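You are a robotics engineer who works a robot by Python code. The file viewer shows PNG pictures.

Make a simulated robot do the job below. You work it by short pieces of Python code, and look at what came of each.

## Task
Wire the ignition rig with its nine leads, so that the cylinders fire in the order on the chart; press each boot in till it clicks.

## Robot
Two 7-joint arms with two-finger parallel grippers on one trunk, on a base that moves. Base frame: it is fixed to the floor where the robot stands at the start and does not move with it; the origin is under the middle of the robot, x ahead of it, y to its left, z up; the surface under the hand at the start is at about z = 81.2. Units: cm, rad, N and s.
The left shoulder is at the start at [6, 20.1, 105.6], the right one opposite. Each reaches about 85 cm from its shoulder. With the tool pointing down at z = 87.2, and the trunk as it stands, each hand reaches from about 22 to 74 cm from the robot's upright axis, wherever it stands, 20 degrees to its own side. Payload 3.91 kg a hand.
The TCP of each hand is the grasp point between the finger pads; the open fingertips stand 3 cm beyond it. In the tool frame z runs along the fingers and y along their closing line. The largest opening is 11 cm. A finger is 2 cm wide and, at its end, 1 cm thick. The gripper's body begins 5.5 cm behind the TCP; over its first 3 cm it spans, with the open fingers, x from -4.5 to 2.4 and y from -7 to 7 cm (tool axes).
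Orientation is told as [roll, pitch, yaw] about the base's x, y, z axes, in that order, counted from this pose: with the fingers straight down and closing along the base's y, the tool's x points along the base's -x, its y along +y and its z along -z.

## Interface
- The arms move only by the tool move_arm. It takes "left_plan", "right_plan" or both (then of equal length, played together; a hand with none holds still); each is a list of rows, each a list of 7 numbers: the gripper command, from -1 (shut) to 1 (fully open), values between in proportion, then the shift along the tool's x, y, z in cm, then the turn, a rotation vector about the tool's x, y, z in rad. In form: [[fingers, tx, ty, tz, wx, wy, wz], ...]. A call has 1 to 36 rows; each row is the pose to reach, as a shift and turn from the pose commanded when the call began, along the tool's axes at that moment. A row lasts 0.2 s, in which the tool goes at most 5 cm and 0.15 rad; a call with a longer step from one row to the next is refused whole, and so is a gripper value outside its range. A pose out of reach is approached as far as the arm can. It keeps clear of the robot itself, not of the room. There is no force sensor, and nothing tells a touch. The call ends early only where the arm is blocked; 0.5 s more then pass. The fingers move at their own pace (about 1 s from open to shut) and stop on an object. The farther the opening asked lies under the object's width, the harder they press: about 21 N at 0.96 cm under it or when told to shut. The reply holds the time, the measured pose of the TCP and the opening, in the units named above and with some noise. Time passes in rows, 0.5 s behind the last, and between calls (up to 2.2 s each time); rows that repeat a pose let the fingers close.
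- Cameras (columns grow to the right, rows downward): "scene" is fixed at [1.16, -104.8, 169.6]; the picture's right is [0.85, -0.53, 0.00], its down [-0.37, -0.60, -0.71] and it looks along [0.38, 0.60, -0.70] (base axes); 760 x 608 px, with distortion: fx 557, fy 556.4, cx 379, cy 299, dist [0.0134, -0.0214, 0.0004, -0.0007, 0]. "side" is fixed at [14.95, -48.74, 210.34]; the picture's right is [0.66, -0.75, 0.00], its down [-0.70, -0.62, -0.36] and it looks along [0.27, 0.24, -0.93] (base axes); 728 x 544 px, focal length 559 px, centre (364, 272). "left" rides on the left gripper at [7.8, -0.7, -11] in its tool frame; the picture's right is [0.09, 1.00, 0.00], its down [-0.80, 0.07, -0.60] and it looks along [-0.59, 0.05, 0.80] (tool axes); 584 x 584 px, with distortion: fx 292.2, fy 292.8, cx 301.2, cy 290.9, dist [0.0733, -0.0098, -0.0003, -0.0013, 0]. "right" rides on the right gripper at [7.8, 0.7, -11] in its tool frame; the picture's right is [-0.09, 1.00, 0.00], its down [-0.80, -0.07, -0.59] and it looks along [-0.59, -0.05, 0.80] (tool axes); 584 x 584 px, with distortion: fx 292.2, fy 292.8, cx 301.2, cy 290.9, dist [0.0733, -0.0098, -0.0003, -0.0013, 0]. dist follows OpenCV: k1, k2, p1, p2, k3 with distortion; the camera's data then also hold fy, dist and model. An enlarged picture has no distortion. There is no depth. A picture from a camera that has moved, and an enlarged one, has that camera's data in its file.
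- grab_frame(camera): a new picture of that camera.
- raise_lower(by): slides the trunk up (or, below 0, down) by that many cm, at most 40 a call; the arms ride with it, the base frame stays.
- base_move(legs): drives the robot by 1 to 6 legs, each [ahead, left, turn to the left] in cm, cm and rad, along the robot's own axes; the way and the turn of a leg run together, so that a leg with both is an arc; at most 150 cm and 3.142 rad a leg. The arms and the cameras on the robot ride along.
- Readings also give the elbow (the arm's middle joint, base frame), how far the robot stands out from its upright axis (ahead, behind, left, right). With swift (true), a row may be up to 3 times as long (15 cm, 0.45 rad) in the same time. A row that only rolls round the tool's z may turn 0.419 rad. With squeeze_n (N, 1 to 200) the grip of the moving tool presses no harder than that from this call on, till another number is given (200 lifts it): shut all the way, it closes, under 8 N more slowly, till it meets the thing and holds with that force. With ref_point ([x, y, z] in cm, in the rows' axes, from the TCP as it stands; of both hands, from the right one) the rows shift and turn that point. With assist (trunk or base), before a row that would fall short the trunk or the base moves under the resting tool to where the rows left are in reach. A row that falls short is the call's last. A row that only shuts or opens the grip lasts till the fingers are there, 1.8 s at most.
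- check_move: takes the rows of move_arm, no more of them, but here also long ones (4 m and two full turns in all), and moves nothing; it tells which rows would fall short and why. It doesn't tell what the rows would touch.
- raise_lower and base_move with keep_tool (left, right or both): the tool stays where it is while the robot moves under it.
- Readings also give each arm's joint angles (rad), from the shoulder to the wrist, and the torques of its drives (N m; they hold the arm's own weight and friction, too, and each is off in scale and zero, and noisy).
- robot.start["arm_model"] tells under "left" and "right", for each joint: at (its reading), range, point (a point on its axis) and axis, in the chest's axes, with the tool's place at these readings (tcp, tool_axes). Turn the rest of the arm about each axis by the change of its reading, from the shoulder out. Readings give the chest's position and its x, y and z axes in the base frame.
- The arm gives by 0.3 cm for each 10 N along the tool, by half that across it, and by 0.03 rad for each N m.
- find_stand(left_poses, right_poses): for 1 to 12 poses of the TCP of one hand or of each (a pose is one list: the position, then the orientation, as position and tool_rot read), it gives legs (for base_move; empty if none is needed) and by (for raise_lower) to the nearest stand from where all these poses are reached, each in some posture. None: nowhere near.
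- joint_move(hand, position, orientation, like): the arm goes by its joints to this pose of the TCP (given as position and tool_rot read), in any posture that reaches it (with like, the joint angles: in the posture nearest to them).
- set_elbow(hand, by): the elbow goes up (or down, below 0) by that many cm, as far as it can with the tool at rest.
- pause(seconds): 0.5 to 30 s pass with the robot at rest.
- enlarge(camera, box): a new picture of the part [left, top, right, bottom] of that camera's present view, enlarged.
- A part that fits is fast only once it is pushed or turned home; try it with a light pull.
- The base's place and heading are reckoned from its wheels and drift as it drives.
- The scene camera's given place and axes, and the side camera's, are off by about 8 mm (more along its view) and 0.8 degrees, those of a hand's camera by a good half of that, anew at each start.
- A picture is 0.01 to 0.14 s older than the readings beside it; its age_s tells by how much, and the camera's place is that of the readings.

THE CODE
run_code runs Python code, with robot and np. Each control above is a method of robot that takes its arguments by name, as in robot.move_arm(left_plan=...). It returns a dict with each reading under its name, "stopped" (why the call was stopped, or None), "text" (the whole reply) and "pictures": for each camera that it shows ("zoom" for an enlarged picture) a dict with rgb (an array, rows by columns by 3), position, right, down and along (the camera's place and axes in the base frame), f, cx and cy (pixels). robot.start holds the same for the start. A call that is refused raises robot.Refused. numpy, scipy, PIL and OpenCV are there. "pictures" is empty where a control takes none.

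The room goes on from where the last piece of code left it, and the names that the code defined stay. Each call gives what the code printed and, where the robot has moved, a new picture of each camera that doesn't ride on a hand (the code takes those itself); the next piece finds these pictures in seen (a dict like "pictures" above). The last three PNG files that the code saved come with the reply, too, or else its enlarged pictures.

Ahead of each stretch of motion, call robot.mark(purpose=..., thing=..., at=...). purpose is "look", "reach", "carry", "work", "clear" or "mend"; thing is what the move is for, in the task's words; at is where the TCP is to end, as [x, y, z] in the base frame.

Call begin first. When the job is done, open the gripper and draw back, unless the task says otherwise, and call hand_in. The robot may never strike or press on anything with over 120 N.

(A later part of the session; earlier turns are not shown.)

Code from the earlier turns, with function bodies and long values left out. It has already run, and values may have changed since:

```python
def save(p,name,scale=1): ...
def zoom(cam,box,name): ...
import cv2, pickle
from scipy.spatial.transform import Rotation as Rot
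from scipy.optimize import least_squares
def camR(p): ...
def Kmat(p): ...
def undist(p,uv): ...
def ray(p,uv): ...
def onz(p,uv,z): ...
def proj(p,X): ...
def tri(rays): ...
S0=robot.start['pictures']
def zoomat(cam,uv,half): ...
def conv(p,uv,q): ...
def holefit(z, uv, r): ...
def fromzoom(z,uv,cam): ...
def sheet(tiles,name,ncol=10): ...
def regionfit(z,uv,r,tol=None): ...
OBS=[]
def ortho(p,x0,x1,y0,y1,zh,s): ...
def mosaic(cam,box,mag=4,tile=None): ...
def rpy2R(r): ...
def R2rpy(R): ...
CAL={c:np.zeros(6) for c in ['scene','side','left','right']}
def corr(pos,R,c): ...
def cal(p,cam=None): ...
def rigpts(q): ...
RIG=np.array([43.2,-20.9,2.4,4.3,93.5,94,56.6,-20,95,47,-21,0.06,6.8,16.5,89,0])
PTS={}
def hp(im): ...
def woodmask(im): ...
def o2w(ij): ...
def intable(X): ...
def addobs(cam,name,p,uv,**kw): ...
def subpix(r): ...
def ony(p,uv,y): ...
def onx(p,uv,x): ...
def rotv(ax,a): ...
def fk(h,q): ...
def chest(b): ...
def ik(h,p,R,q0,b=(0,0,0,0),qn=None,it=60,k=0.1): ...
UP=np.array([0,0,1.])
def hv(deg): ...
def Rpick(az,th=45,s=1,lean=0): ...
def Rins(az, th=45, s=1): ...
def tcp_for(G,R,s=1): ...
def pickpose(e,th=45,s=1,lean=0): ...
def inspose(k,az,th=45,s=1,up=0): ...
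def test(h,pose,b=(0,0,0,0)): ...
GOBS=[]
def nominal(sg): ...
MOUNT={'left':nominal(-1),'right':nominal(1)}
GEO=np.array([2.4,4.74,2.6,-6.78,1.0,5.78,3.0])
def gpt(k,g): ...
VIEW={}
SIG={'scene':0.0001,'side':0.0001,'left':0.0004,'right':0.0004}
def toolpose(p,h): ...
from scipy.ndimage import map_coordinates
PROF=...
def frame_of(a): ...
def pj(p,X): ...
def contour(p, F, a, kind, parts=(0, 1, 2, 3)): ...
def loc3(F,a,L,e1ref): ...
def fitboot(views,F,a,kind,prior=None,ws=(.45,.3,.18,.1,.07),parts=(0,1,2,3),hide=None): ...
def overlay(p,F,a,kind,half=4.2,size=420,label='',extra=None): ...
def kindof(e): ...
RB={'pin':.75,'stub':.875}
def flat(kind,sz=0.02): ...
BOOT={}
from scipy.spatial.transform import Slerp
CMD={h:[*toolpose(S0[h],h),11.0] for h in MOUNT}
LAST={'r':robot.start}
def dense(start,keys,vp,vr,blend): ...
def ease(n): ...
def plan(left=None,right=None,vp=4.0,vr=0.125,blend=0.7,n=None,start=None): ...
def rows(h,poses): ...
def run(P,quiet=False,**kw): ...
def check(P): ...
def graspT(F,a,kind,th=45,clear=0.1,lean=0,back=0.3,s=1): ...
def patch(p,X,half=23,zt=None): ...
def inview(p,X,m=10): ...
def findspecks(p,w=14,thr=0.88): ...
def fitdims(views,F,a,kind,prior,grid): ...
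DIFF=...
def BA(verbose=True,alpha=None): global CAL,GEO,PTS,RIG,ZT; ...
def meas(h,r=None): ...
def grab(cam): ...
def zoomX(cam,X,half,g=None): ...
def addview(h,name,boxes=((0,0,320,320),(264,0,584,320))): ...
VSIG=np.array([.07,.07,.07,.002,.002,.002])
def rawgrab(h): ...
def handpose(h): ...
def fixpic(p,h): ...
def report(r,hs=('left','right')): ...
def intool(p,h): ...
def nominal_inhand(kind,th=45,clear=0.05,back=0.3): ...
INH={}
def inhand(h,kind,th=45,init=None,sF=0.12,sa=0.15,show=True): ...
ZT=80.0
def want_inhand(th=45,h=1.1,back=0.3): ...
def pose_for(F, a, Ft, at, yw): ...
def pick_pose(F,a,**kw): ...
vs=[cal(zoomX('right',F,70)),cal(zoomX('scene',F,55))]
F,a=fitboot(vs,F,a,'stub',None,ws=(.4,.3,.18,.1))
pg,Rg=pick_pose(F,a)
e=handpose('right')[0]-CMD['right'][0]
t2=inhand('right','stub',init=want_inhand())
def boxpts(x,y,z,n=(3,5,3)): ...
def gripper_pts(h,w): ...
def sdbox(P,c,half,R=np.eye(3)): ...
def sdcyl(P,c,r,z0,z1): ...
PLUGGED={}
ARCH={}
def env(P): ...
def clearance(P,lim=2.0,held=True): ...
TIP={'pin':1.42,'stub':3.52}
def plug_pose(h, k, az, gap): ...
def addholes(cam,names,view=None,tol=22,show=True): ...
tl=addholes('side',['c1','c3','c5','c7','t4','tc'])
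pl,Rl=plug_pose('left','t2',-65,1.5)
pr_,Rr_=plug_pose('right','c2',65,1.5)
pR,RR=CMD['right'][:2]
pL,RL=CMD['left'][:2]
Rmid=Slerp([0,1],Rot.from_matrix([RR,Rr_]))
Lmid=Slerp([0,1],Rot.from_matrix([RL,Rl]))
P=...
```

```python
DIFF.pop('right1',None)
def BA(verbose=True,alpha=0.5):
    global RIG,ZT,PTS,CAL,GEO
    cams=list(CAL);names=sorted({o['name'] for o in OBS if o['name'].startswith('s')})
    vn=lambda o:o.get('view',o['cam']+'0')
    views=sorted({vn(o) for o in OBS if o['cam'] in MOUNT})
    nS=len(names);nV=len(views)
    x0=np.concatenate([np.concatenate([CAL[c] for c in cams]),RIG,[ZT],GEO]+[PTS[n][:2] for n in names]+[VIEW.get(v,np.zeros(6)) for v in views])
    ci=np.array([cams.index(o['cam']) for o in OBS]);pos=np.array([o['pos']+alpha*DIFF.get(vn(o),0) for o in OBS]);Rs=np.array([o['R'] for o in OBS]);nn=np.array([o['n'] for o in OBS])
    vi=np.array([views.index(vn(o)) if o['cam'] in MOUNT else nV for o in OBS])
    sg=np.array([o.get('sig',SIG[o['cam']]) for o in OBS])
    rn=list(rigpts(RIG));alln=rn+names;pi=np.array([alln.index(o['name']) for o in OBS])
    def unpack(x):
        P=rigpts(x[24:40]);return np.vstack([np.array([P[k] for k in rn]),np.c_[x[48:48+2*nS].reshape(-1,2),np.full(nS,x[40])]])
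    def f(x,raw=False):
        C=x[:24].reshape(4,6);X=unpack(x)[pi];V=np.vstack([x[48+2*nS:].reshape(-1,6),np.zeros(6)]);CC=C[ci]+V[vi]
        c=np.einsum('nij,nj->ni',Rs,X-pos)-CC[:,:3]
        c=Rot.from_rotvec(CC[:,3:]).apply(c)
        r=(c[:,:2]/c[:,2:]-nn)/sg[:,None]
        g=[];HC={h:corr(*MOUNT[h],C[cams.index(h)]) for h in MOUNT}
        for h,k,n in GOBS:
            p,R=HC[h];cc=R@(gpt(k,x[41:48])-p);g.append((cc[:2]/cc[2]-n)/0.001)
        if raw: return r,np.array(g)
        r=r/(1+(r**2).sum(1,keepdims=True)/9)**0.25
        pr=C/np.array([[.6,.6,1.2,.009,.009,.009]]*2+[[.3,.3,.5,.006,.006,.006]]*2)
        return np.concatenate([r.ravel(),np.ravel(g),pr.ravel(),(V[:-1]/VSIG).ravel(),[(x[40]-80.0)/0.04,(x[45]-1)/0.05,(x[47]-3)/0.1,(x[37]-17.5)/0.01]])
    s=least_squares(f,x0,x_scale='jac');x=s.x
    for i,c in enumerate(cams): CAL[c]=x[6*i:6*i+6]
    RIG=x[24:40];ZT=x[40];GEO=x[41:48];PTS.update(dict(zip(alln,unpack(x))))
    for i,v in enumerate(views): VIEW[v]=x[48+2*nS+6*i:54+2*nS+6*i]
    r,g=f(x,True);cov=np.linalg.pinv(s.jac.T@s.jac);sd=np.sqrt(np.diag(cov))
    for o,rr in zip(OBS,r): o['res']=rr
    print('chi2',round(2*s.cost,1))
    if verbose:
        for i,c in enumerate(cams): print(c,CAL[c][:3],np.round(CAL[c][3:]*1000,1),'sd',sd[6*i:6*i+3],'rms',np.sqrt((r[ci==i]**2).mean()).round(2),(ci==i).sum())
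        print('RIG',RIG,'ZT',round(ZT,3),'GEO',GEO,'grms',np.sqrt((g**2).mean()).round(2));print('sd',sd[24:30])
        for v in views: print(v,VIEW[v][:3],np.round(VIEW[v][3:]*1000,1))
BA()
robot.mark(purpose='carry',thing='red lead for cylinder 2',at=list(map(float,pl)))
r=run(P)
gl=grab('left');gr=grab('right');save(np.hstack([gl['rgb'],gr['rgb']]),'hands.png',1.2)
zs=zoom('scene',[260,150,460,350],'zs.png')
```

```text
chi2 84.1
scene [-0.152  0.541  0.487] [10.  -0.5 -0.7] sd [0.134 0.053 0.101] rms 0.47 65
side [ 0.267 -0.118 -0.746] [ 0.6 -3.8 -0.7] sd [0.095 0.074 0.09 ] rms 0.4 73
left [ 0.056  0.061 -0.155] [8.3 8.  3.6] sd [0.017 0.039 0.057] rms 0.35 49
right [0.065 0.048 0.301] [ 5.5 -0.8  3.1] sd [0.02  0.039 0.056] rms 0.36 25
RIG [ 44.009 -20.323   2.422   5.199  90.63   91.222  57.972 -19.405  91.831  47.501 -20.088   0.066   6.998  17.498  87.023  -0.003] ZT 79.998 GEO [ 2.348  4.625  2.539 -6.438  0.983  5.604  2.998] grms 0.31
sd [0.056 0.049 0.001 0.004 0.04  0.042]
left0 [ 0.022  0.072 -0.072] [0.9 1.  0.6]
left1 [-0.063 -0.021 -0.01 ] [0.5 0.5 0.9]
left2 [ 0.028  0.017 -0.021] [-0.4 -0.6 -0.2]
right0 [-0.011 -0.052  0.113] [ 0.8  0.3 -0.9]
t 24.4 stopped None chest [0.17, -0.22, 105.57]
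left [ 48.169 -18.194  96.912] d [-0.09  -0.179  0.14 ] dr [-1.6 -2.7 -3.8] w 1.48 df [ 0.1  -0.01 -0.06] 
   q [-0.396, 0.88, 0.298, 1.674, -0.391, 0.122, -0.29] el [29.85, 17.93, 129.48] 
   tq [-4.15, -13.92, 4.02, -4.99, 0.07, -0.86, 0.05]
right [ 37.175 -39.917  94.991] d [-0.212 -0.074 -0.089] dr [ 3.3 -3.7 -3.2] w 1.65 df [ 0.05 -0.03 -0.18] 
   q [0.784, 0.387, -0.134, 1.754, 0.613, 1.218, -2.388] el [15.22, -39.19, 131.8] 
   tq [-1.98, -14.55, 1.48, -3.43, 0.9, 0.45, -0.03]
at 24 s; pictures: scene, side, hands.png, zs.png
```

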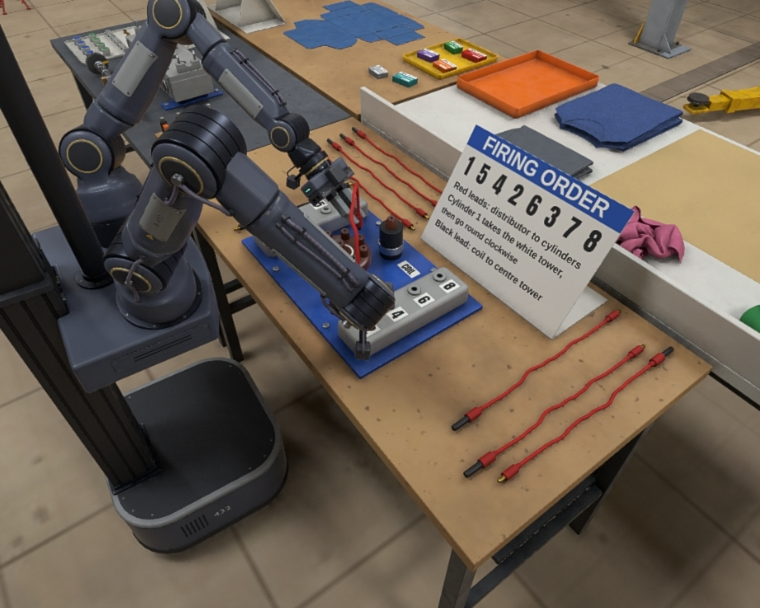

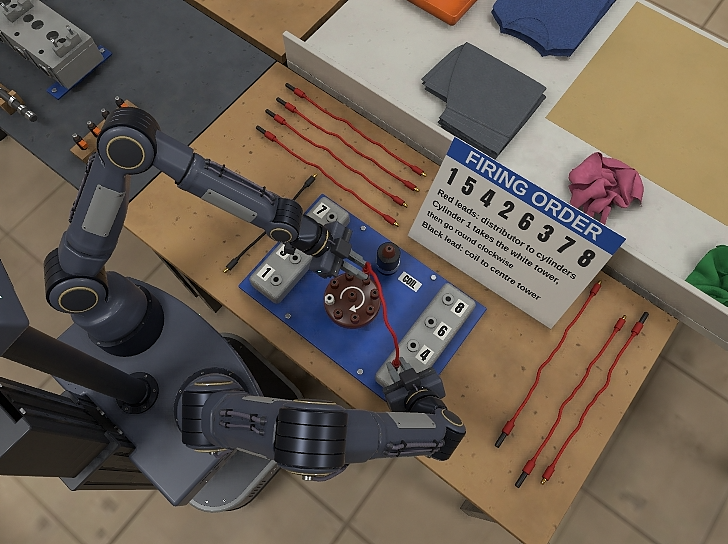

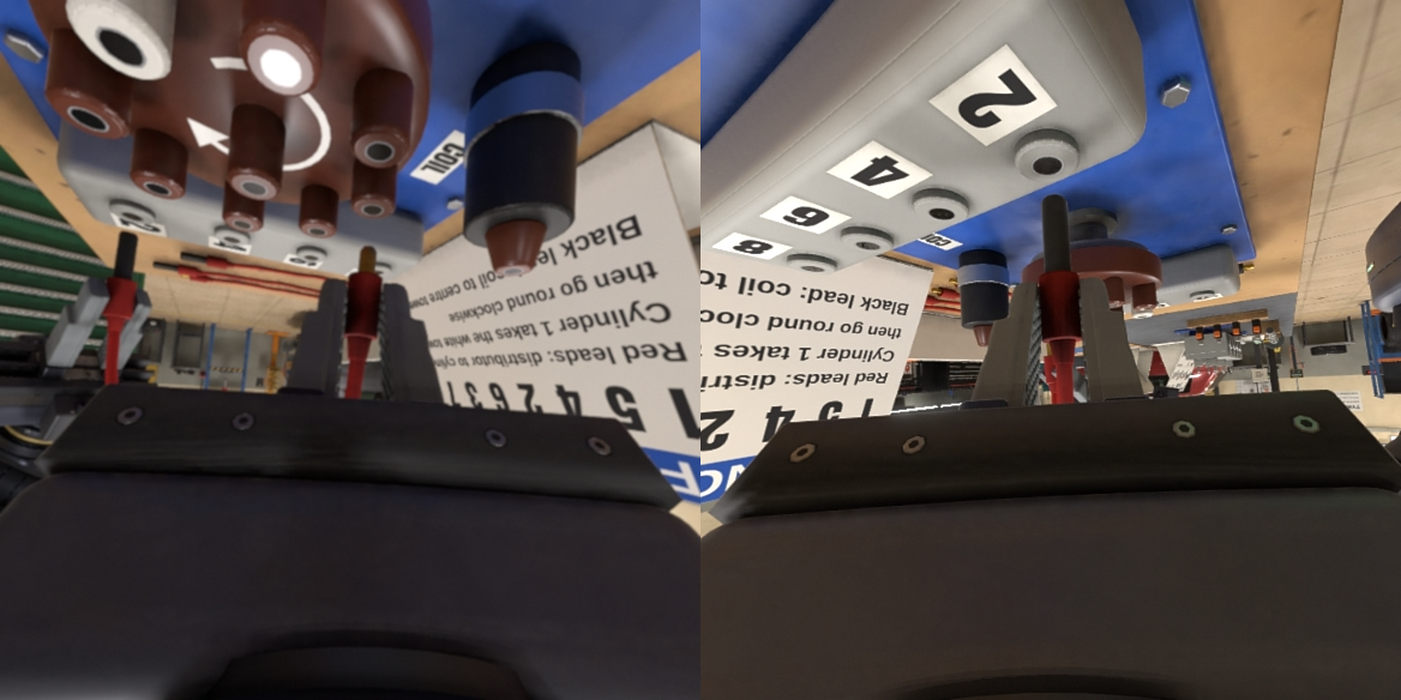

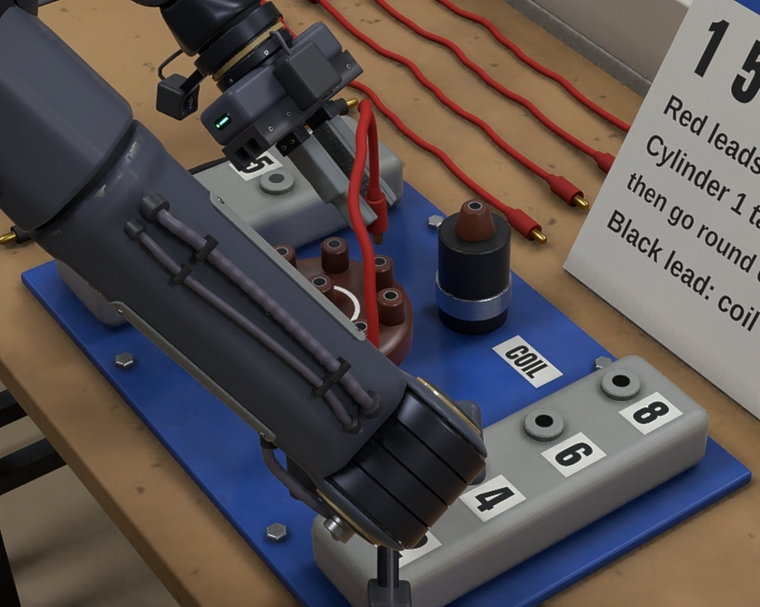

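```python
def iscyl(k): return k[0]=='c' and k!='coil'
def circfit(z,k,q=None,w=0.45):
    q=q or cal(z);X=PTS[k];ph=np.linspace(0,2*np.pi,64,endpoint=False);sc=q['f']/np.linalg.norm(X-q['position'])
    im=cv2.GaussianBlur(np.sqrt(z['rgb'].astype(np.float32).mean(2)+4)*16,(0,0),max(0.8,sc*0.012));gy,gx=np.gradient(im)
    C=[]
    for r in ((0.635,1.5) if iscyl(k) else (0.425,0.5)):
        u=pj(q,X+r*np.c_[np.cos(ph),np.sin(ph),0*ph]);t=np.roll(u,-1,0)-np.roll(u,1,0);n=np.c_[t[:,1],-t[:,0]];n/=np.linalg.norm(n,axis=1)[:,None];C.append((u,n))
    if iscyl(k): C=C[:1]
    def score(d):
        d=np.atleast_2d(d);s_=0
        for u,n in C:
            U=u[None]+d[:,None];g=map_coordinates(gx,[U[...,1],U[...,0]],order=1)*n[:,0]+map_coordinates(gy,[U[...,1],U[...,0]],order=1)*n[:,1]
            s_=s_+np.sqrt(np.abs(g)).mean(1)
        return s_/len(C)
    st=max(0.7,sc*0.012);rr=np.arange(-w*sc,w*sc+.1,st);D=np.array(np.meshgrid(rr,rr)).reshape(2,-1).T;S=score(D);d=D[S.argmax()]
    rr=np.linspace(-st*1.5,st*1.5,13);D=d+np.array(np.meshgrid(rr,rr)).reshape(2,-1).T;S2=score(D);d=D[S2.argmax()]
    c=pj(q,X)+d;t=z['rgb'].copy()
    for u,n in C:
        for v in u[::2]+d: cv2.circle(t,tuple(np.round(v*8).astype(int)),max(4,int(sc/14)),(0,255,0),-1,cv2.LINE_AA,3)
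    t=cv2.resize(cv2.getRectSubPix(t,(int(2.2*sc),int(2.2*sc)),tuple(map(float,c))),(174,174));cv2.putText(t,'%s %.1f'%(k,S2.max()),(2,12),0,0.45,(255,255,0),1)
    return c,S2.max(),t,d/sc
NV=[0];TRUE={}
def localize(h,names,half=70,thr=1.6,w=0.45,add=True,sig=(.08,.002)):
    g=grab(h);q0=cal(g);Z=[];obs=[];tl=[]
    for k in names:
        if not inview(q0,PTS[k],25): continue
        z=None
        for zz in Z:
            if inview(cal(zz),PTS[k],70): z=zz
        if z is None: z=zoomX(h,PTS[k],half,g);Z.append(z)
        c,s_,t,d=circfit(z,k,w=w);tl.append(t)
        if s_>thr: obs.append((k,z,c))
    pos,R=np.array(q0['position']),camR(q0);N=np.array([undist(z,c)[0] for k,z,c in obs]);X=np.array([PTS[k] for k,z,c in obs])
    def f(x,raw=False):
        p_,R_=corr(pos,R,x);c=(X-p_)@R_.T;e=(c[:,:2]/c[:,2:]-N)*c[:,2:]
        if raw: return e
        e=e/0.012;return np.r_[(e/(1+(e**2).sum(1,keepdims=True)/4)**0.35).ravel(),x[:3]/sig[0],x[3:]/sig[1]]
    x=least_squares(f,np.zeros(6),x_scale=[.1]*3+[.003]*3).x;e=f(x,True)
    p_,R_=corr(pos,R,x);mp,mR=corr(*MOUNT[h],CAL[h]);Rt=R_.T@mR;pt=p_-Rt@mp
    print(h,'localized: shift',pt-handpose(h)[0],'rot',(x[3:]*1000).round(1),'res',{k:float(np.round(np.linalg.norm(v),3)) for (k,_,_),v in zip(obs,e)})
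    if add:
        NV[0]+=1
        for (k,z,c),v in zip(obs,e):
            if np.linalg.norm(v)<0.05: addobs(h,k,z,c,view='%s_v%d'%(h,NV[0]),sig=0.0007)
    TRUE[h]=(pt,Rt,LAST['r']['time']);return tl
def boot_world(h):
    p,R=TRUE[h][:2] if h in TRUE and TRUE[h][2]==LAST['r']['time'] else handpose(h);F,a,k=INH[h];return p+R@F,R@a,k
def offs(h,k):
    F,a,kind=boot_world(h);T=F+a*TIP[kind];print(h,k,'tip-hole',T-PTS[k],'axis',a);return T-PTS[k]
tl=localize('left',['t2','t4','tc','t6','t3','t7','t8','t1','t5'])+localize('right',['c2','c4','c6','c8'])
sheet(tl,'h.png',7)
b=[inhand('left','pin',init=INH['left'][:2]),inhand('right','stub',init=INH['right'][:2])]
offs('left','t2');offs('right','c2')
F,a,k=boot_world('left');vs=[cal(zoomX(c,F,58)) for c in('scene','side')]
b+=[overlay(v,F,a,k,size=520,extra=PTS['t2']) for v in vs]
F,a,k=boot_world('right');vs=[cal(zoomX(c,F,58)) for c in('left','side')]
b+=[overlay(v,F,a,k,size=520,half=5.5,extra=PTS['c2']) for v in vs]
sheet(b,'b.png',3)
```

```text
left localized: shift [0.036 0.046 0.003] rot [ 0.1 -1.1  1.9] res {'t2': 0.007, 't4': 0.003, 'tc': 0.02, 't6': 0.0, 't3': 0.008, 't7': 0.006, 't8': 0.008, 't1': 0.024}
right localized: shift [ 0.067  0.079 -0.018] rot [-0.4 -1.1 -0.9] res {'c2': 0.004, 'c4': 0.002, 'c6': 0.003, 'c8': 0.003}
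left in hand F [0.838 0.036 3.688] a [0.737 0.034 0.675] tilt 42.5 off-axis 0.01 along -0.03
right in hand F [ 0.927 -0.01   3.421] a [0.735 0.005 0.678] tilt 42.7 off-axis 0.07 along 0.03
left t2 tip-hole [-0.022 -0.068  1.748] axis [ 0.028  0.018 -0.999]
right c2 tip-hole [-0.109  0.18   1.453] axis [-0.     0.013 -1.   ]
at 24 s; pictures: h.png, b.png
```

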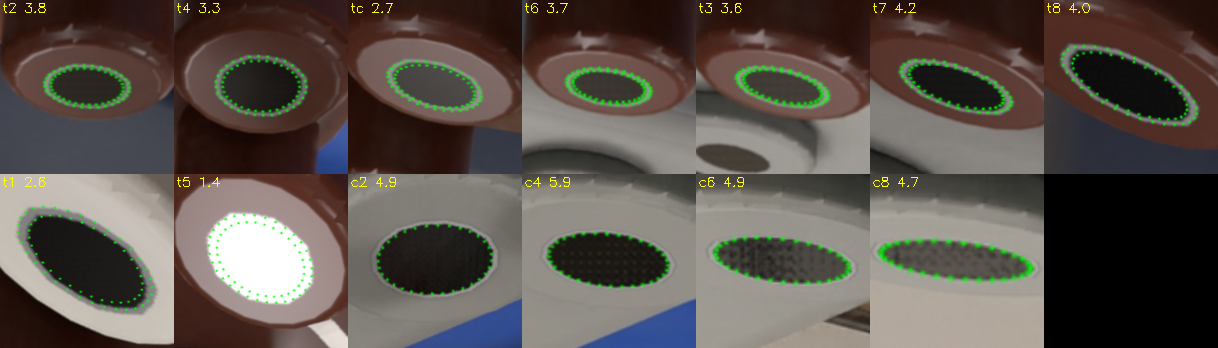

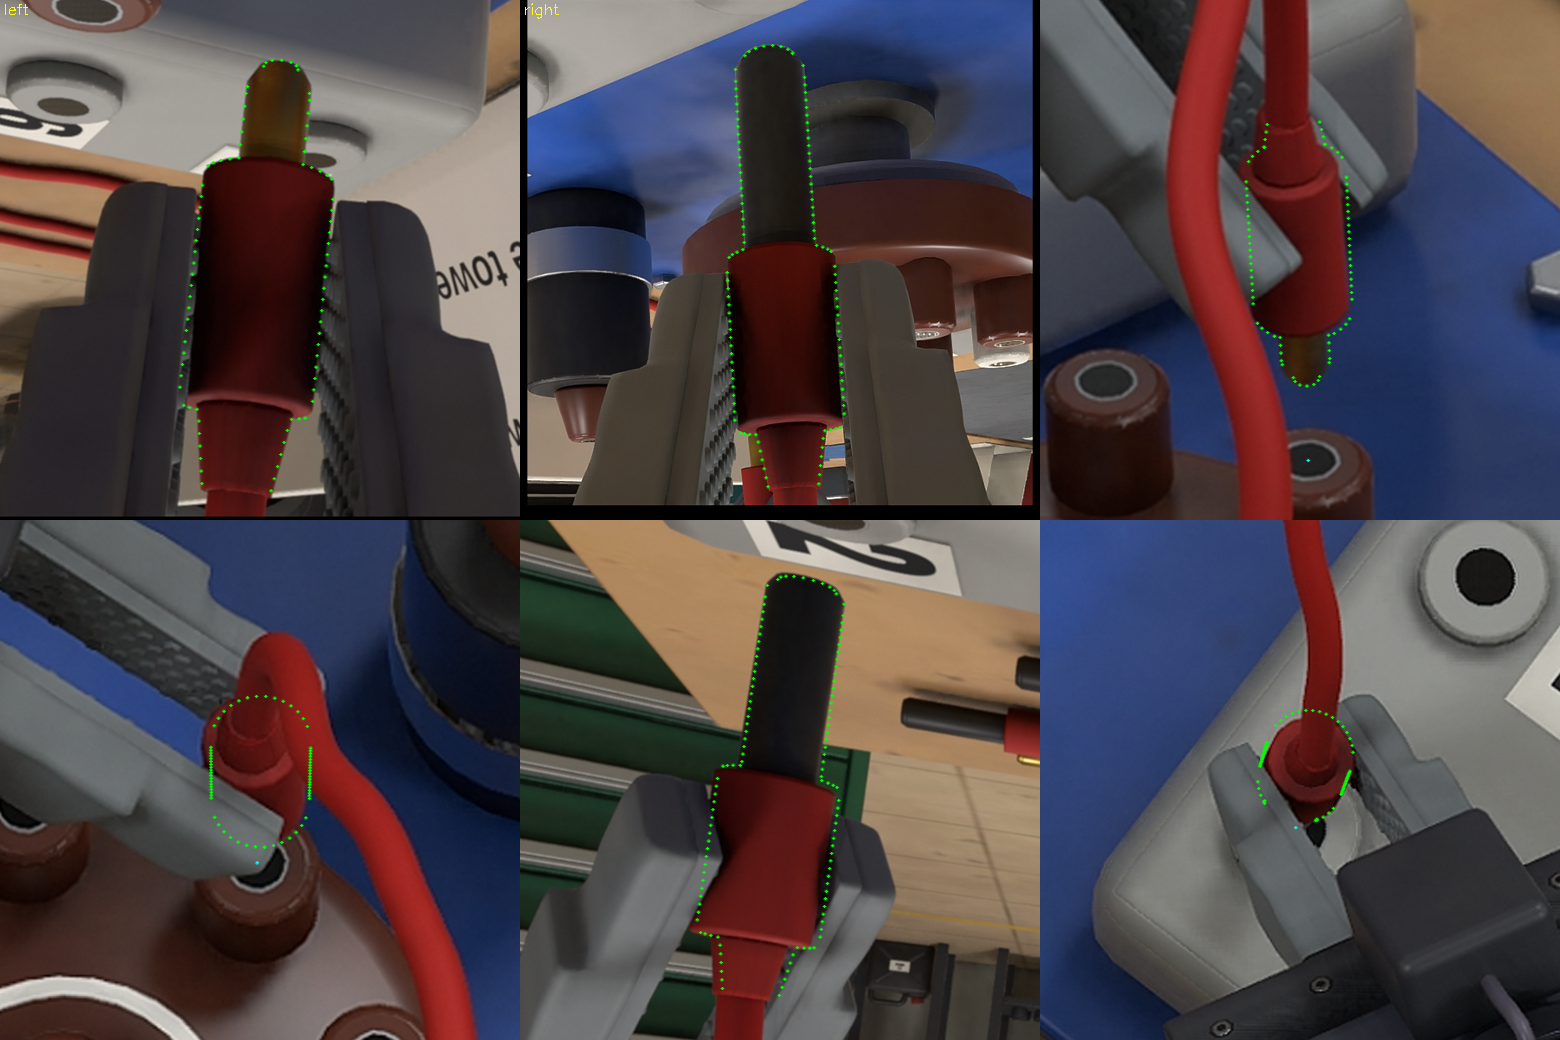

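```python
def truepose(h):
    return TRUE[h][:2] if h in TRUE and TRUE[h][2]==LAST['r']['time'] else handpose(h)
def hand_boxes(h):
    w=LAST['r'][h+'_width']+0.25
    return [((-1.05,w/2,-5.5),(1.05,w/2+1.5,3.05)),((-1.05,-w/2-1.5,-5.5),(1.05,-w/2,3.05)),((-2.4,-5.5,-10),(2.4,5.5,-5.5)),((-4.5,-2.2,-11),(0,2.2,-5.5)),((-4.2,-4.2,-25),(4.2,4.2,-11.5))]
def hidefn(p,X):
    out=np.zeros(len(X),bool)
    for h in MOUNT:
        pt,R=truepose(h);o=R.T@(p['position']-pt);x=(X-pt)@R;d=x-o
        for bi,(lo,hi) in enumerate(hand_boxes(h)):
            if p.get('cam')==h: continue
            t0=(np.array(lo)-o)/d;t1=(np.array(hi)-o)/d;tn=np.minimum(t0,t1).max(1);tf=np.maximum(t0,t1).min(1)
            out|=(tn<tf)&(tn<1)&(tf>0)
    return out
def handcam(p,h):
    pt,R=truepose(h);pos,Rc=corr(*MOUNT[h],CAL[h]);q=dict(p);Rw=Rc@R.T;q.update(position=pt+R@pos,right=Rw[0],down=Rw[1],along=Rw[2],cam=h);return q
def viewof(c,X,halfcm=4.5):
    if c in MOUNT:
        g=handcam(rawgrab(c),c)
        if not inview(g,X,15): return None
        return handcam(zoomat(c,proj(g,X)[0],int(np.clip(halfcm*g['f']/np.linalg.norm(X-g['position']),48,120))),c)
    return cal(zoomX(c,X,58))
def joint(h,cams,size=390,ws=(.25,.15,.1,.07,.05),sF=0.15):
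    F0,a0,kind=boot_world(h);pt,R=truepose(h)
    vs=[v for v in (viewof(c,F0-a0*(0.7 if kind=='pin' else -0.2),3.3 if kind=='pin' else 4.3) for c in [h]+list(cams)) if v is not None]
    pr=lambda F,a: np.r_[R[:,1]@(F-1.6*a-pt)/0.06,R[:,1]@a/0.03,(F-F0)/sF,(a-a0)/0.1]
    F,a=fitboot(vs,F0,a0,kind,pr,ws=ws,hide=hidefn)
    INH[h]=(R.T@(F-pt),R.T@a,kind);print(h,'joint: dF',F-F0,'in hand',INH[h][0],INH[h][1],'tilt',np.degrees(np.arctan2(INH[h][1][2],INH[h][1][0])).round(1))
    return [overlay(v,F,a,kind,size=size,half=3.3 if kind=='pin' else 4.6,label=h+'/'+v['cam']) for v in vs]
PROF['pin']=[(-2.75,0,.785,.785),(0,1.1,.385,.385),(1.1,1.42,.385,.2),(-3.8,-2.75,.4,.56)]
PROF['stub']=[(-2.75,0,.885,.885),(0,3.4,.585,.585),(3.4,3.56,.585,.43),(-3.8,-2.75,.4,.56)];TIP['stub']=3.56
b=joint('left',['scene','side'])+joint('right',['left','side'])
offs('left','t2');offs('right','c2');sheet(b,'b.png',3)
```

```text
left joint: dF [-0.026  0.049  0.036] in hand [0.849 0.032 3.623] [0.714 0.035 0.699] tilt 44.4
right joint: dF [-0.012 -0.017  0.046] in hand [ 0.906 -0.006  3.376] [0.707 0.003 0.708] tilt 45.0
left t2 tip-hole [-0.027 -0.062  1.785] axis [ 0.043 -0.012 -0.999]
right c2 tip-hole [-0.052  0.294  1.464] axis [ 0.019  0.05  -0.999]
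at 24 s; pictures: b.png
```

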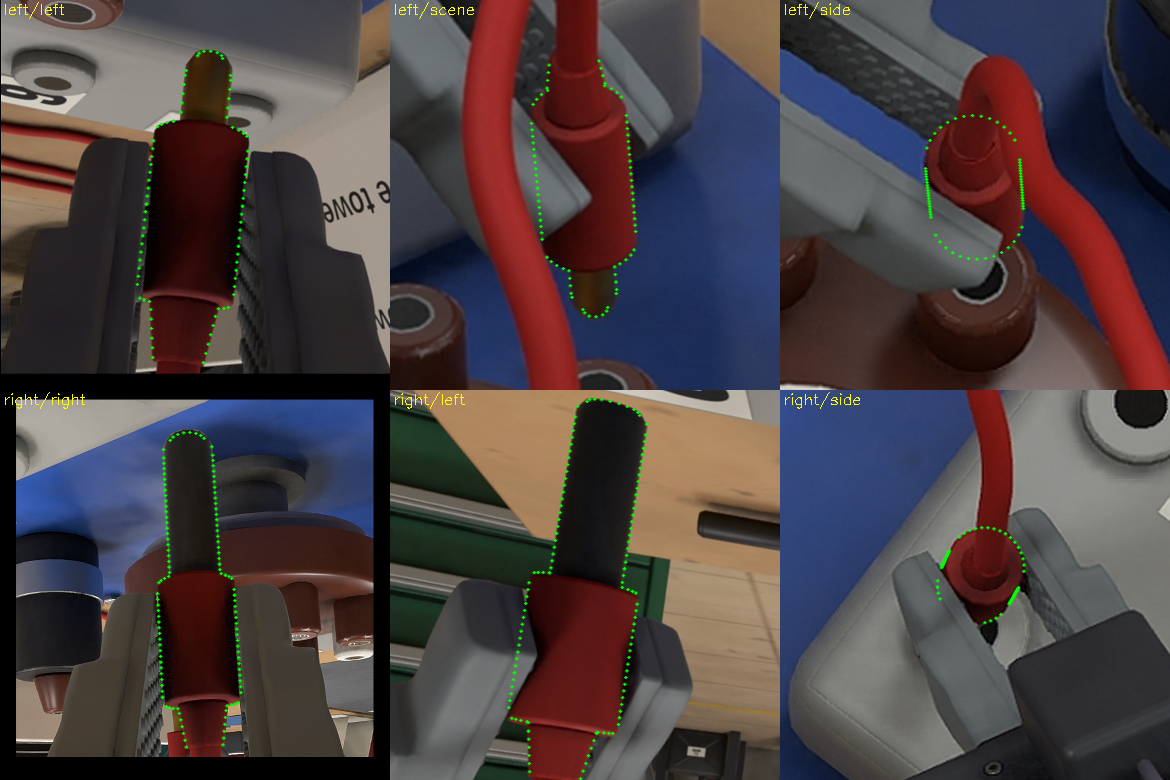

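```python
AZ={}
def cmd_for(h,k,az,gap,e=None):
    p,R=plug_pose(h,k,az,gap);pt,Rt=truepose(h)
    if e is None: e=(pt-CMD[h][0],Rt@CMD[h][1].T)
    return p-e[0],e[1].T@R
def err(h):
    pt,Rt=truepose(h);return pt-CMD[h][0],Rt@CMD[h][1].T
E={h:err(h) for h in MOUNT}
def wrench(h,tq0):
    q=np.array(LAST['r'][h+'_joint angles']);pp,RR,P_,A_=fk(h,q);F,a,k=INH[h];X=pp+RR@F
    J=np.cross(A_,(X-P_)/100);dt=np.array(LAST['r'][h+'_joint torques'])-tq0;wt=np.array([1,1,1,1,4,4,4.])
    return -np.linalg.lstsq(J*wt[:,None],dt*wt,rcond=None)[0]
TQ0={h:np.array(LAST['r'][h+'_joint torques']) for h in MOUNT}
robot.mark(purpose='work',thing='boots of the lead for cylinder 2',at=list(map(float,plug_pose('left','t2',-65,-1.42)[0])))
P=plan(left=[(*cmd_for('left','t2',-65,0.5,E['left']),0),(*cmd_for('left','t2',-65,-0.6,E['left']),0,.6)],right=[(*cmd_for('right','c2',65,0.5,E['right']),0),(*cmd_for('right','c2',65,-1.0,E['right']),0,.8)],vp=0.6,blend=0.3)
r=run(P)
for h,k in (('left','t2'),('right','c2')): offs(h,k);print('force',wrench(h,TQ0[h]))
def looks(pairs,name='b.png',size=450):
    b=[]
    for h,k,cams in pairs:
        F,a,kind=boot_world(h)
        for c in cams:
            v=viewof(c,PTS[k]+UP*1.0,3.5)
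            if v is not None:
                t=overlay(v,F,a,kind,size=size,half=3.6,label=h+'/'+c,extra=PTS[k]+(0.635 if iscyl(k) else .5)*np.array([hv(d) for d in range(0,360,30)]))
                b.append(t[::-1,::-1].copy() if c in MOUNT else t)
    sheet(b,name,min(len(b),3))
looks([('left','t2',['left','scene']),('right','c2',['right','left'])])
```

```text
t 26.1 stopped None chest [0.17, -0.22, 105.57]
left [ 48.308 -18.065  94.775] d [-0.17  -0.057  0.328] dr [-2.2 -8.2  0.1] w 1.47 df [0.1  0.01 0.23] 
   q [-0.375, 0.927, 0.304, 1.656, -0.389, 0.129, -0.295] el [31.22, 17.91, 127.88] 
   tq [-4.94, -12.69, 3.34, -3.05, 0.02, -0.37, 0.07]
right [ 37.469 -39.779  92.689] d [-0.1    0.035 -0.029] dr [ 2.6 -3.8 -4.8] w 1.65 df [-0.06 -0.08 -0.2 ] 
   q [0.77, 0.421, -0.136, 1.775, 0.595, 1.127, -2.4] el [16.03, -39.59, 131.42] 
   tq [-2.76, -14.52, 1.73, -2.74, 0.73, 0.61, -0.01]
left t2 tip-hole [-0.079  0.078 -0.41 ] axis [ 0.007  0.    -1.   ]
force [ 1.775 -0.101  1.899]
right c2 tip-hole [ 0.057  0.022 -0.923] axis [ 0.001 -0.001 -1.   ]
force [ 0.47  -1.161  0.479]
at 26 s; pictures: scene, side, b.png
```

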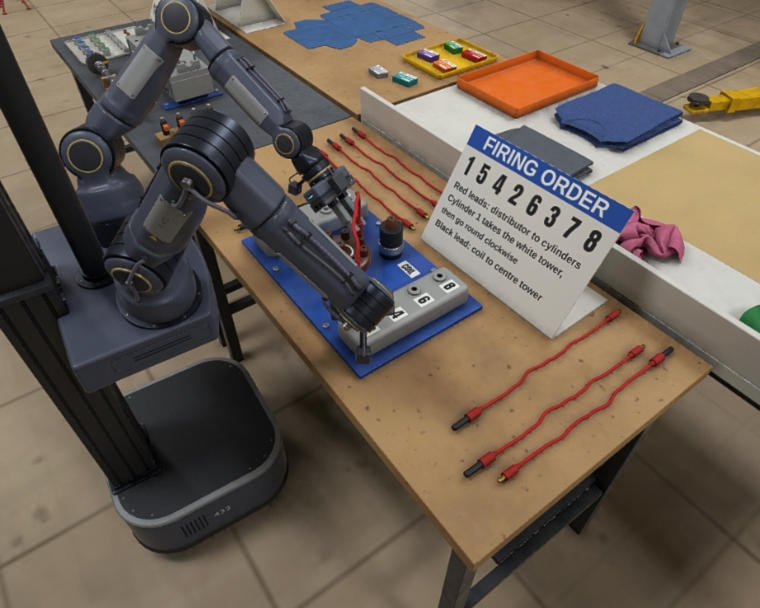

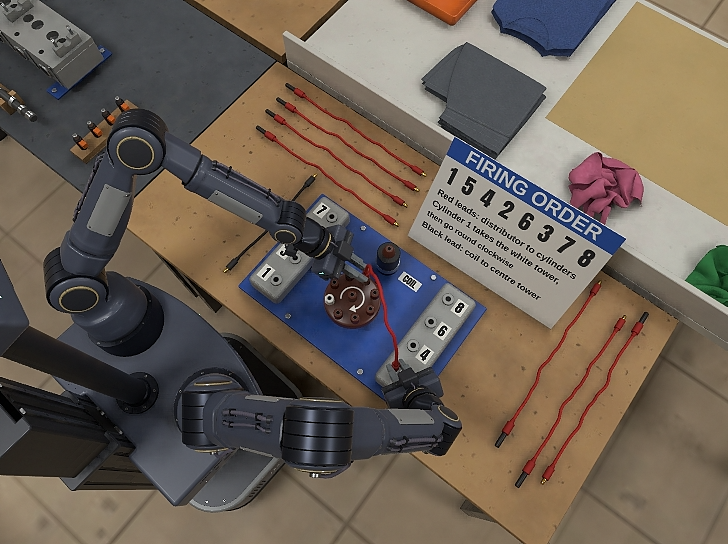

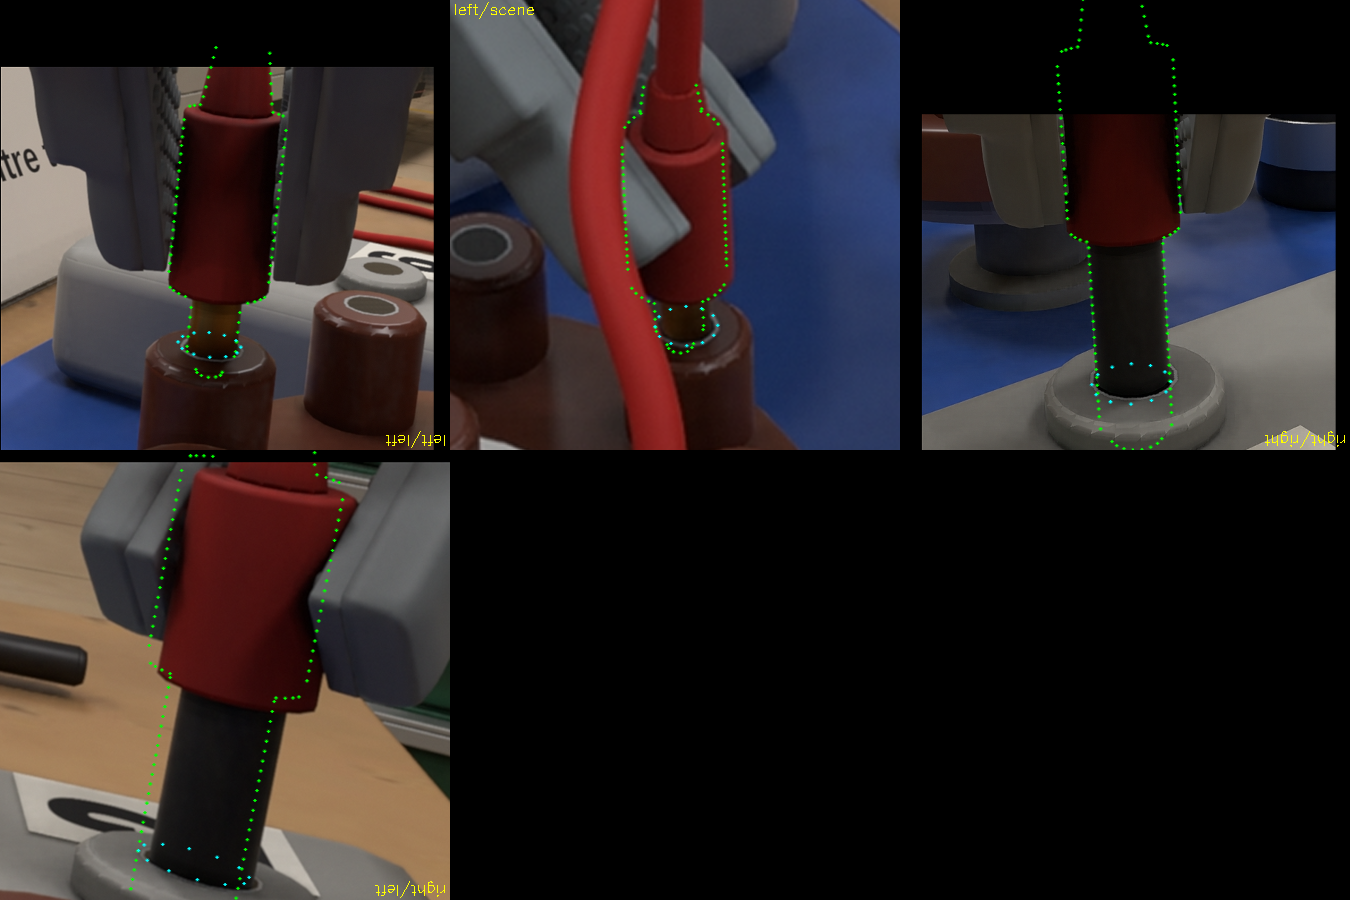

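```python
P=plan(left=[(*cmd_for('left','t2',-65,-1.42-0.25,E['left']),0)],right=[(*cmd_for('right','c2',65,-3.56-0.25,E['right']),0)],n=5)
r=run(P)
for h,k in (('left','t2'),('right','c2')): offs(h,k);print('force',wrench(h,TQ0[h]))
def seatview(h,k,size=560):
    g=handcam(rawgrab(h),h);v=handcam(zoomat(h,proj(g,PTS[k]+UP*1.2)[0],60),h);F,a,kind=boot_world(h)
    t=overlay(v,F,a,kind,size=size,half=3.2,label='');return t[::-1,::-1].copy()
def plain(c,X,halfcm=3.2,size=560):
    v=viewof(c,X,halfcm)
    if v is None: return np.zeros((size,size,3),np.uint8)
    u=pj(v,X);sc=v['f']/np.linalg.norm(X-v['position']);k=size/(2*halfcm*sc)
    t=cv2.warpAffine(v['rgb'],np.array([[k,0,size/2-k*u[0]],[0,k,size/2-k*u[1]]]),(size,size),flags=cv2.INTER_CUBIC)
    t=(255*(t/255.)**0.8).astype(np.uint8)
    return t[::-1,::-1].copy() if c in MOUNT else t
sheet([plain('left',PTS['t2']+UP),plain('right',PTS['c2']+UP)],'b.png',2)
```

```text
t 27.5 stopped None chest [0.09, -0.03, 105.55]
left [ 48.342 -18.078  94.096] d [-0.136 -0.07   0.72 ] dr [ -7.7 -11.3   1.1] w 1.47 df [-0.08  0.1   0.01] 
   q [-0.37, 0.944, 0.304, 1.656, -0.394, 0.11, -0.3] el [31.49, 17.4, 127.87] 
   tq [-2.95, -8.6, 1.0, -1.06, -0.01, 0.78, 0.04]
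right [ 37.366 -39.843  90.216] d [-0.203 -0.028  0.308] dr [ 7.2 -8.5 -5.9] w 1.65 df [ 0.07  0.09 -0.13] 
   q [0.796, 0.485, -0.127, 1.768, 0.618, 1.091, -2.454] el [16.94, -40.63, 129.85] 
   tq [-1.93, -11.16, 1.02, -1.0, -0.49, -0.34, -0.03]
left t2 tip-hole [-0.029  0.042 -1.075] axis [ 0.01  -0.005 -1.   ]
force [ 0.53  -0.178 10.166]
right c2 tip-hole [-0.013 -0.012 -3.385] axis [ 0.006  0.004 -1.   ]
force [ 1.69  -2.32  10.258]
at 28 s; pictures: scene, side, b.png
```

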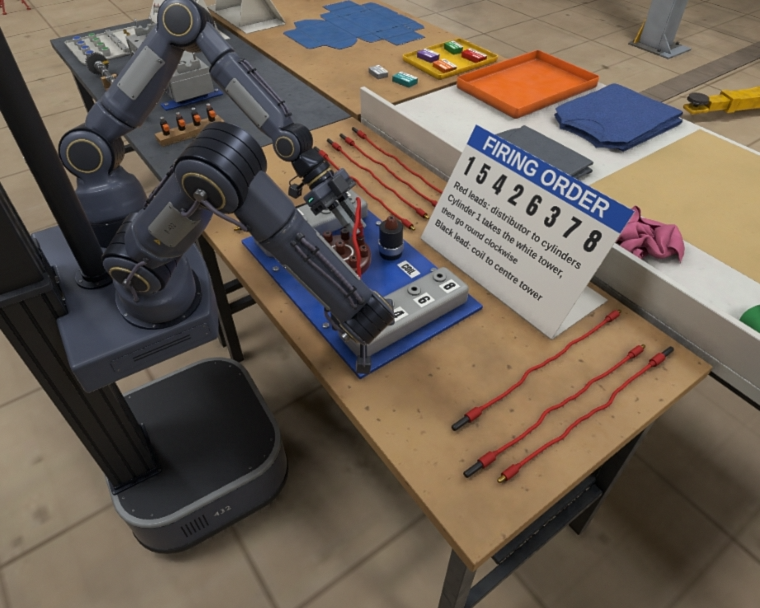

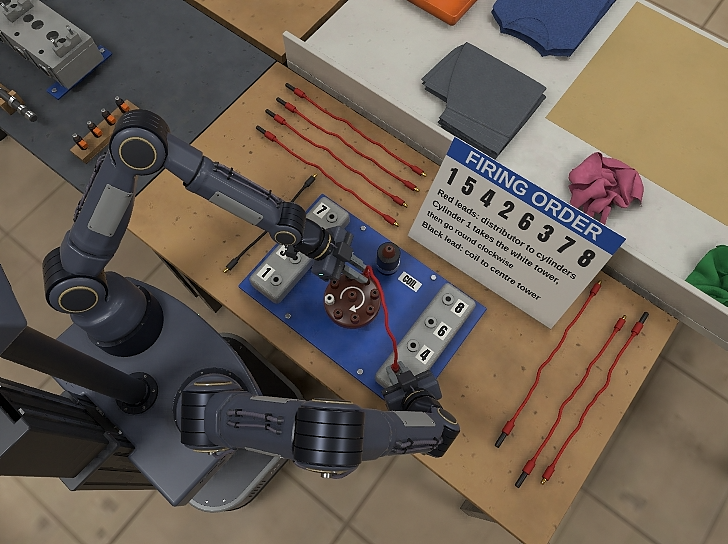

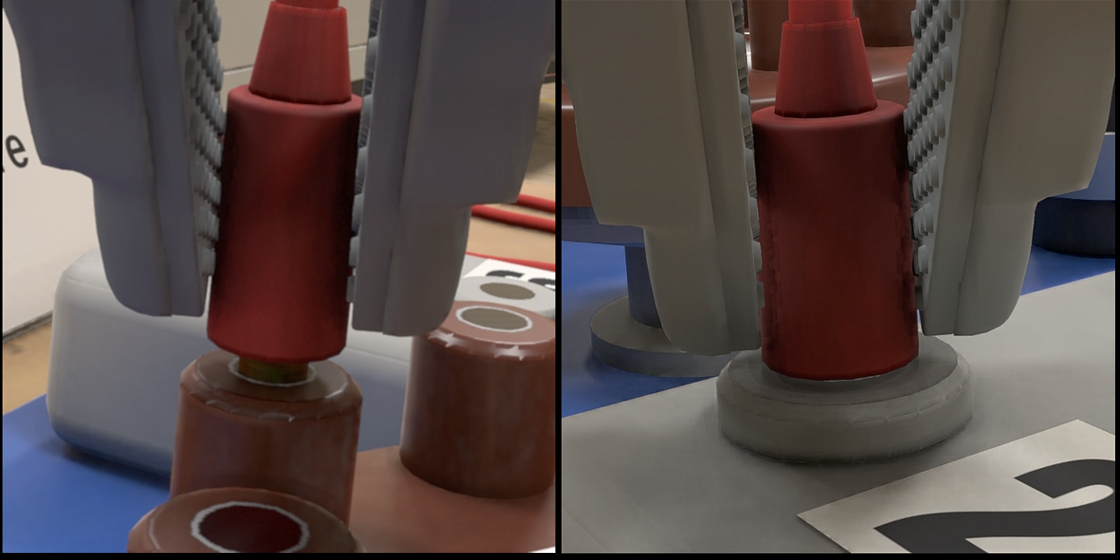

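```python
def shift(d,n=3,w=None):
    return plan(**{h:[(CMD[h][0]+np.array(v,float),CMD[h][1],CMD[h][2] if w is None else w)] for h,v in d.items()},n=n)
r=run(shift({'left':-UP*0.4,'right':-UP*0.4}))
for h,k in (('left','t2'),('right','c2')): offs(h,k);print('force',wrench(h,TQ0[h]))
sheet([plain('left',PTS['t2']+UP),plain('right',PTS['c2']+UP)],'b.png',2)
```

```text
t 28.3 stopped None chest [0.06, -0.01, 105.56]
left [ 48.431 -18.137  93.671] d [-0.048 -0.129  0.694] dr [ -8.2 -11.7  -0.1] w 1.47 df [0.08 0.09 0.12] 
   q [-0.37, 0.953, 0.298, 1.656, -0.396, 0.099, -0.302] el [31.73, 17.28, 127.24] 
   tq [-3.26, -9.12, 1.5, -1.43, -0.01, 0.59, -0.03]
right [ 37.414 -39.825  90.071] d [-0.155 -0.01   0.563] dr [12.9 -9.1 -3.8] w 1.65 df [ 0.01 -0.01 -0.2 ] 
   q [0.798, 0.492, -0.126, 1.763, 0.618, 1.096, -2.454] el [16.91, -41.01, 130.04] 
   tq [-1.43, -8.53, 0.48, -1.82, -0.74, -1.07, -0.07]
left t2 tip-hole [ 0.059 -0.021 -1.5  ] axis [ 0.011 -0.006 -1.   ]
force [0.654 0.1   9.027]
right c2 tip-hole [ 0.035  0.045 -3.52 ] axis [ 0.006  0.009 -1.   ]
force [ 0.225 -2.372 15.903]
at 28 s; pictures: scene, side, b.png
```

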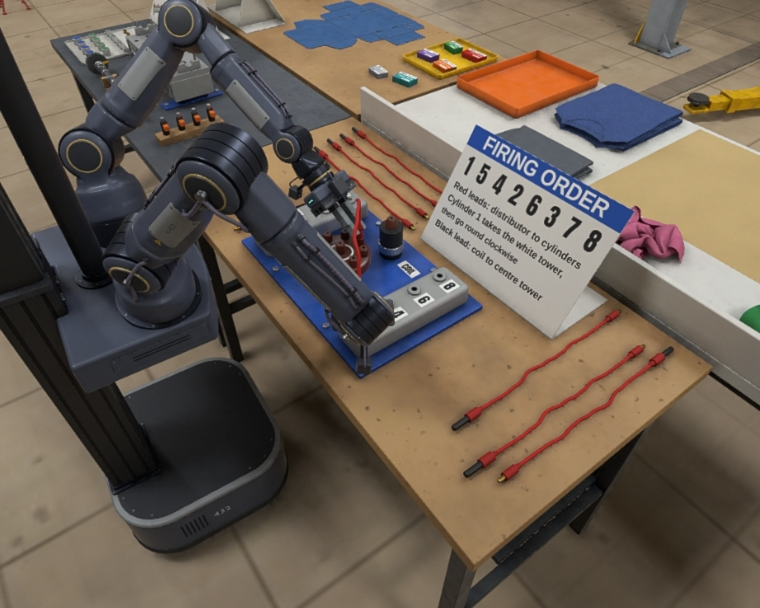

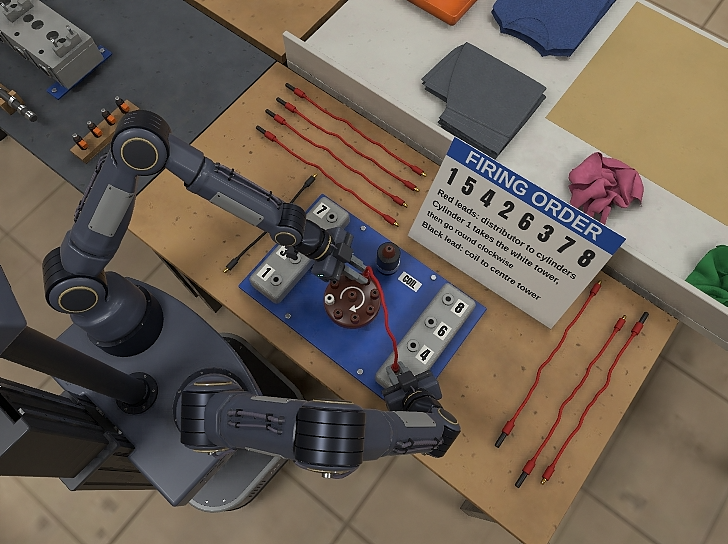

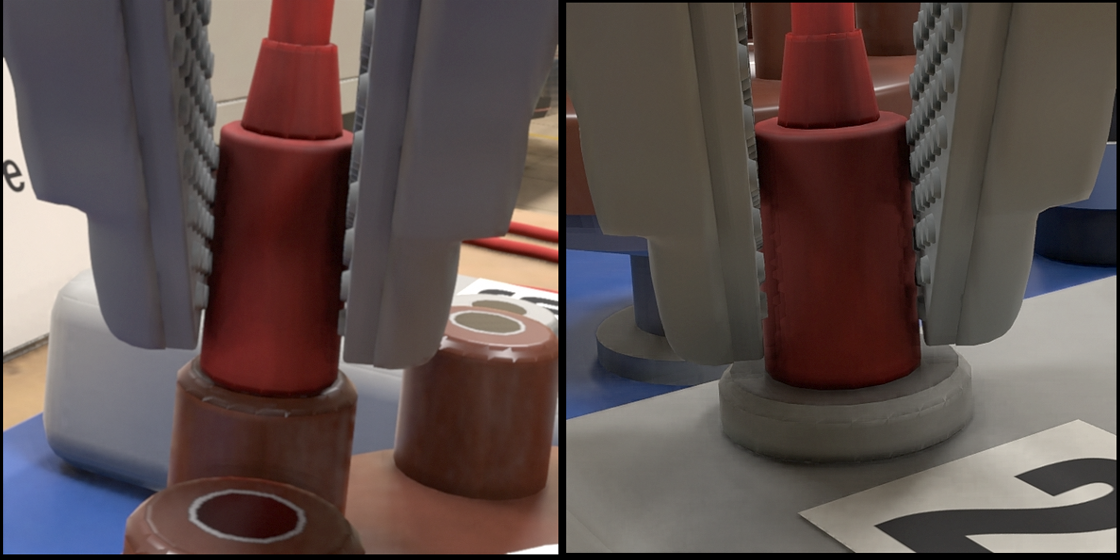

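```python
r=run(shift({'left':UP*0.9,'right':UP*1.0}))
for h,k in (('left','t2'),('right','c2')): offs(h,k);print('force',wrench(h,TQ0[h]))
sheet([plain('left',PTS['t2']+UP),plain('right',PTS['c2']+UP)],'b.png',2)
```

```text
t 29.1 stopped None chest [0.44, -0.25, 105.55]
left [ 48.338 -18.106  93.763] d [-0.14  -0.098 -0.113] dr [ 5.6 -1.7  0.4] w 1.47 df [-0.06 -0.01  0.07] 
   q [-0.38, 0.942, 0.291, 1.656, -0.391, 0.12, -0.295] el [31.61, 16.91, 127.55] 
   tq [-5.93, -17.73, 5.8, -5.7, 0.23, -1.39, 0.07]
right [ 37.414 -39.793  90.059] d [-0.155  0.021 -0.449] dr [ 1.3  0.2 -3.9] w 1.65 df [ 0.03  0.01 -0.12] 
   q [0.792, 0.475, -0.127, 1.78, 0.611, 1.082, -2.447] el [16.81, -40.86, 129.84] 
   tq [-3.2, -18.03, 2.21, -3.24, 1.32, 1.48, 0.06]
left t2 tip-hole [-0.078  0.074 -1.44 ] axis [ 0.001  0.008 -1.   ]
force [ 3.636 -2.524 -8.474]
right c2 tip-hole [-0.026  0.001 -3.558] axis [-0.003 -0.002 -1.   ]
force [ 1.567  0.102 -8.278]
at 29 s; pictures: scene, side, b.png
```

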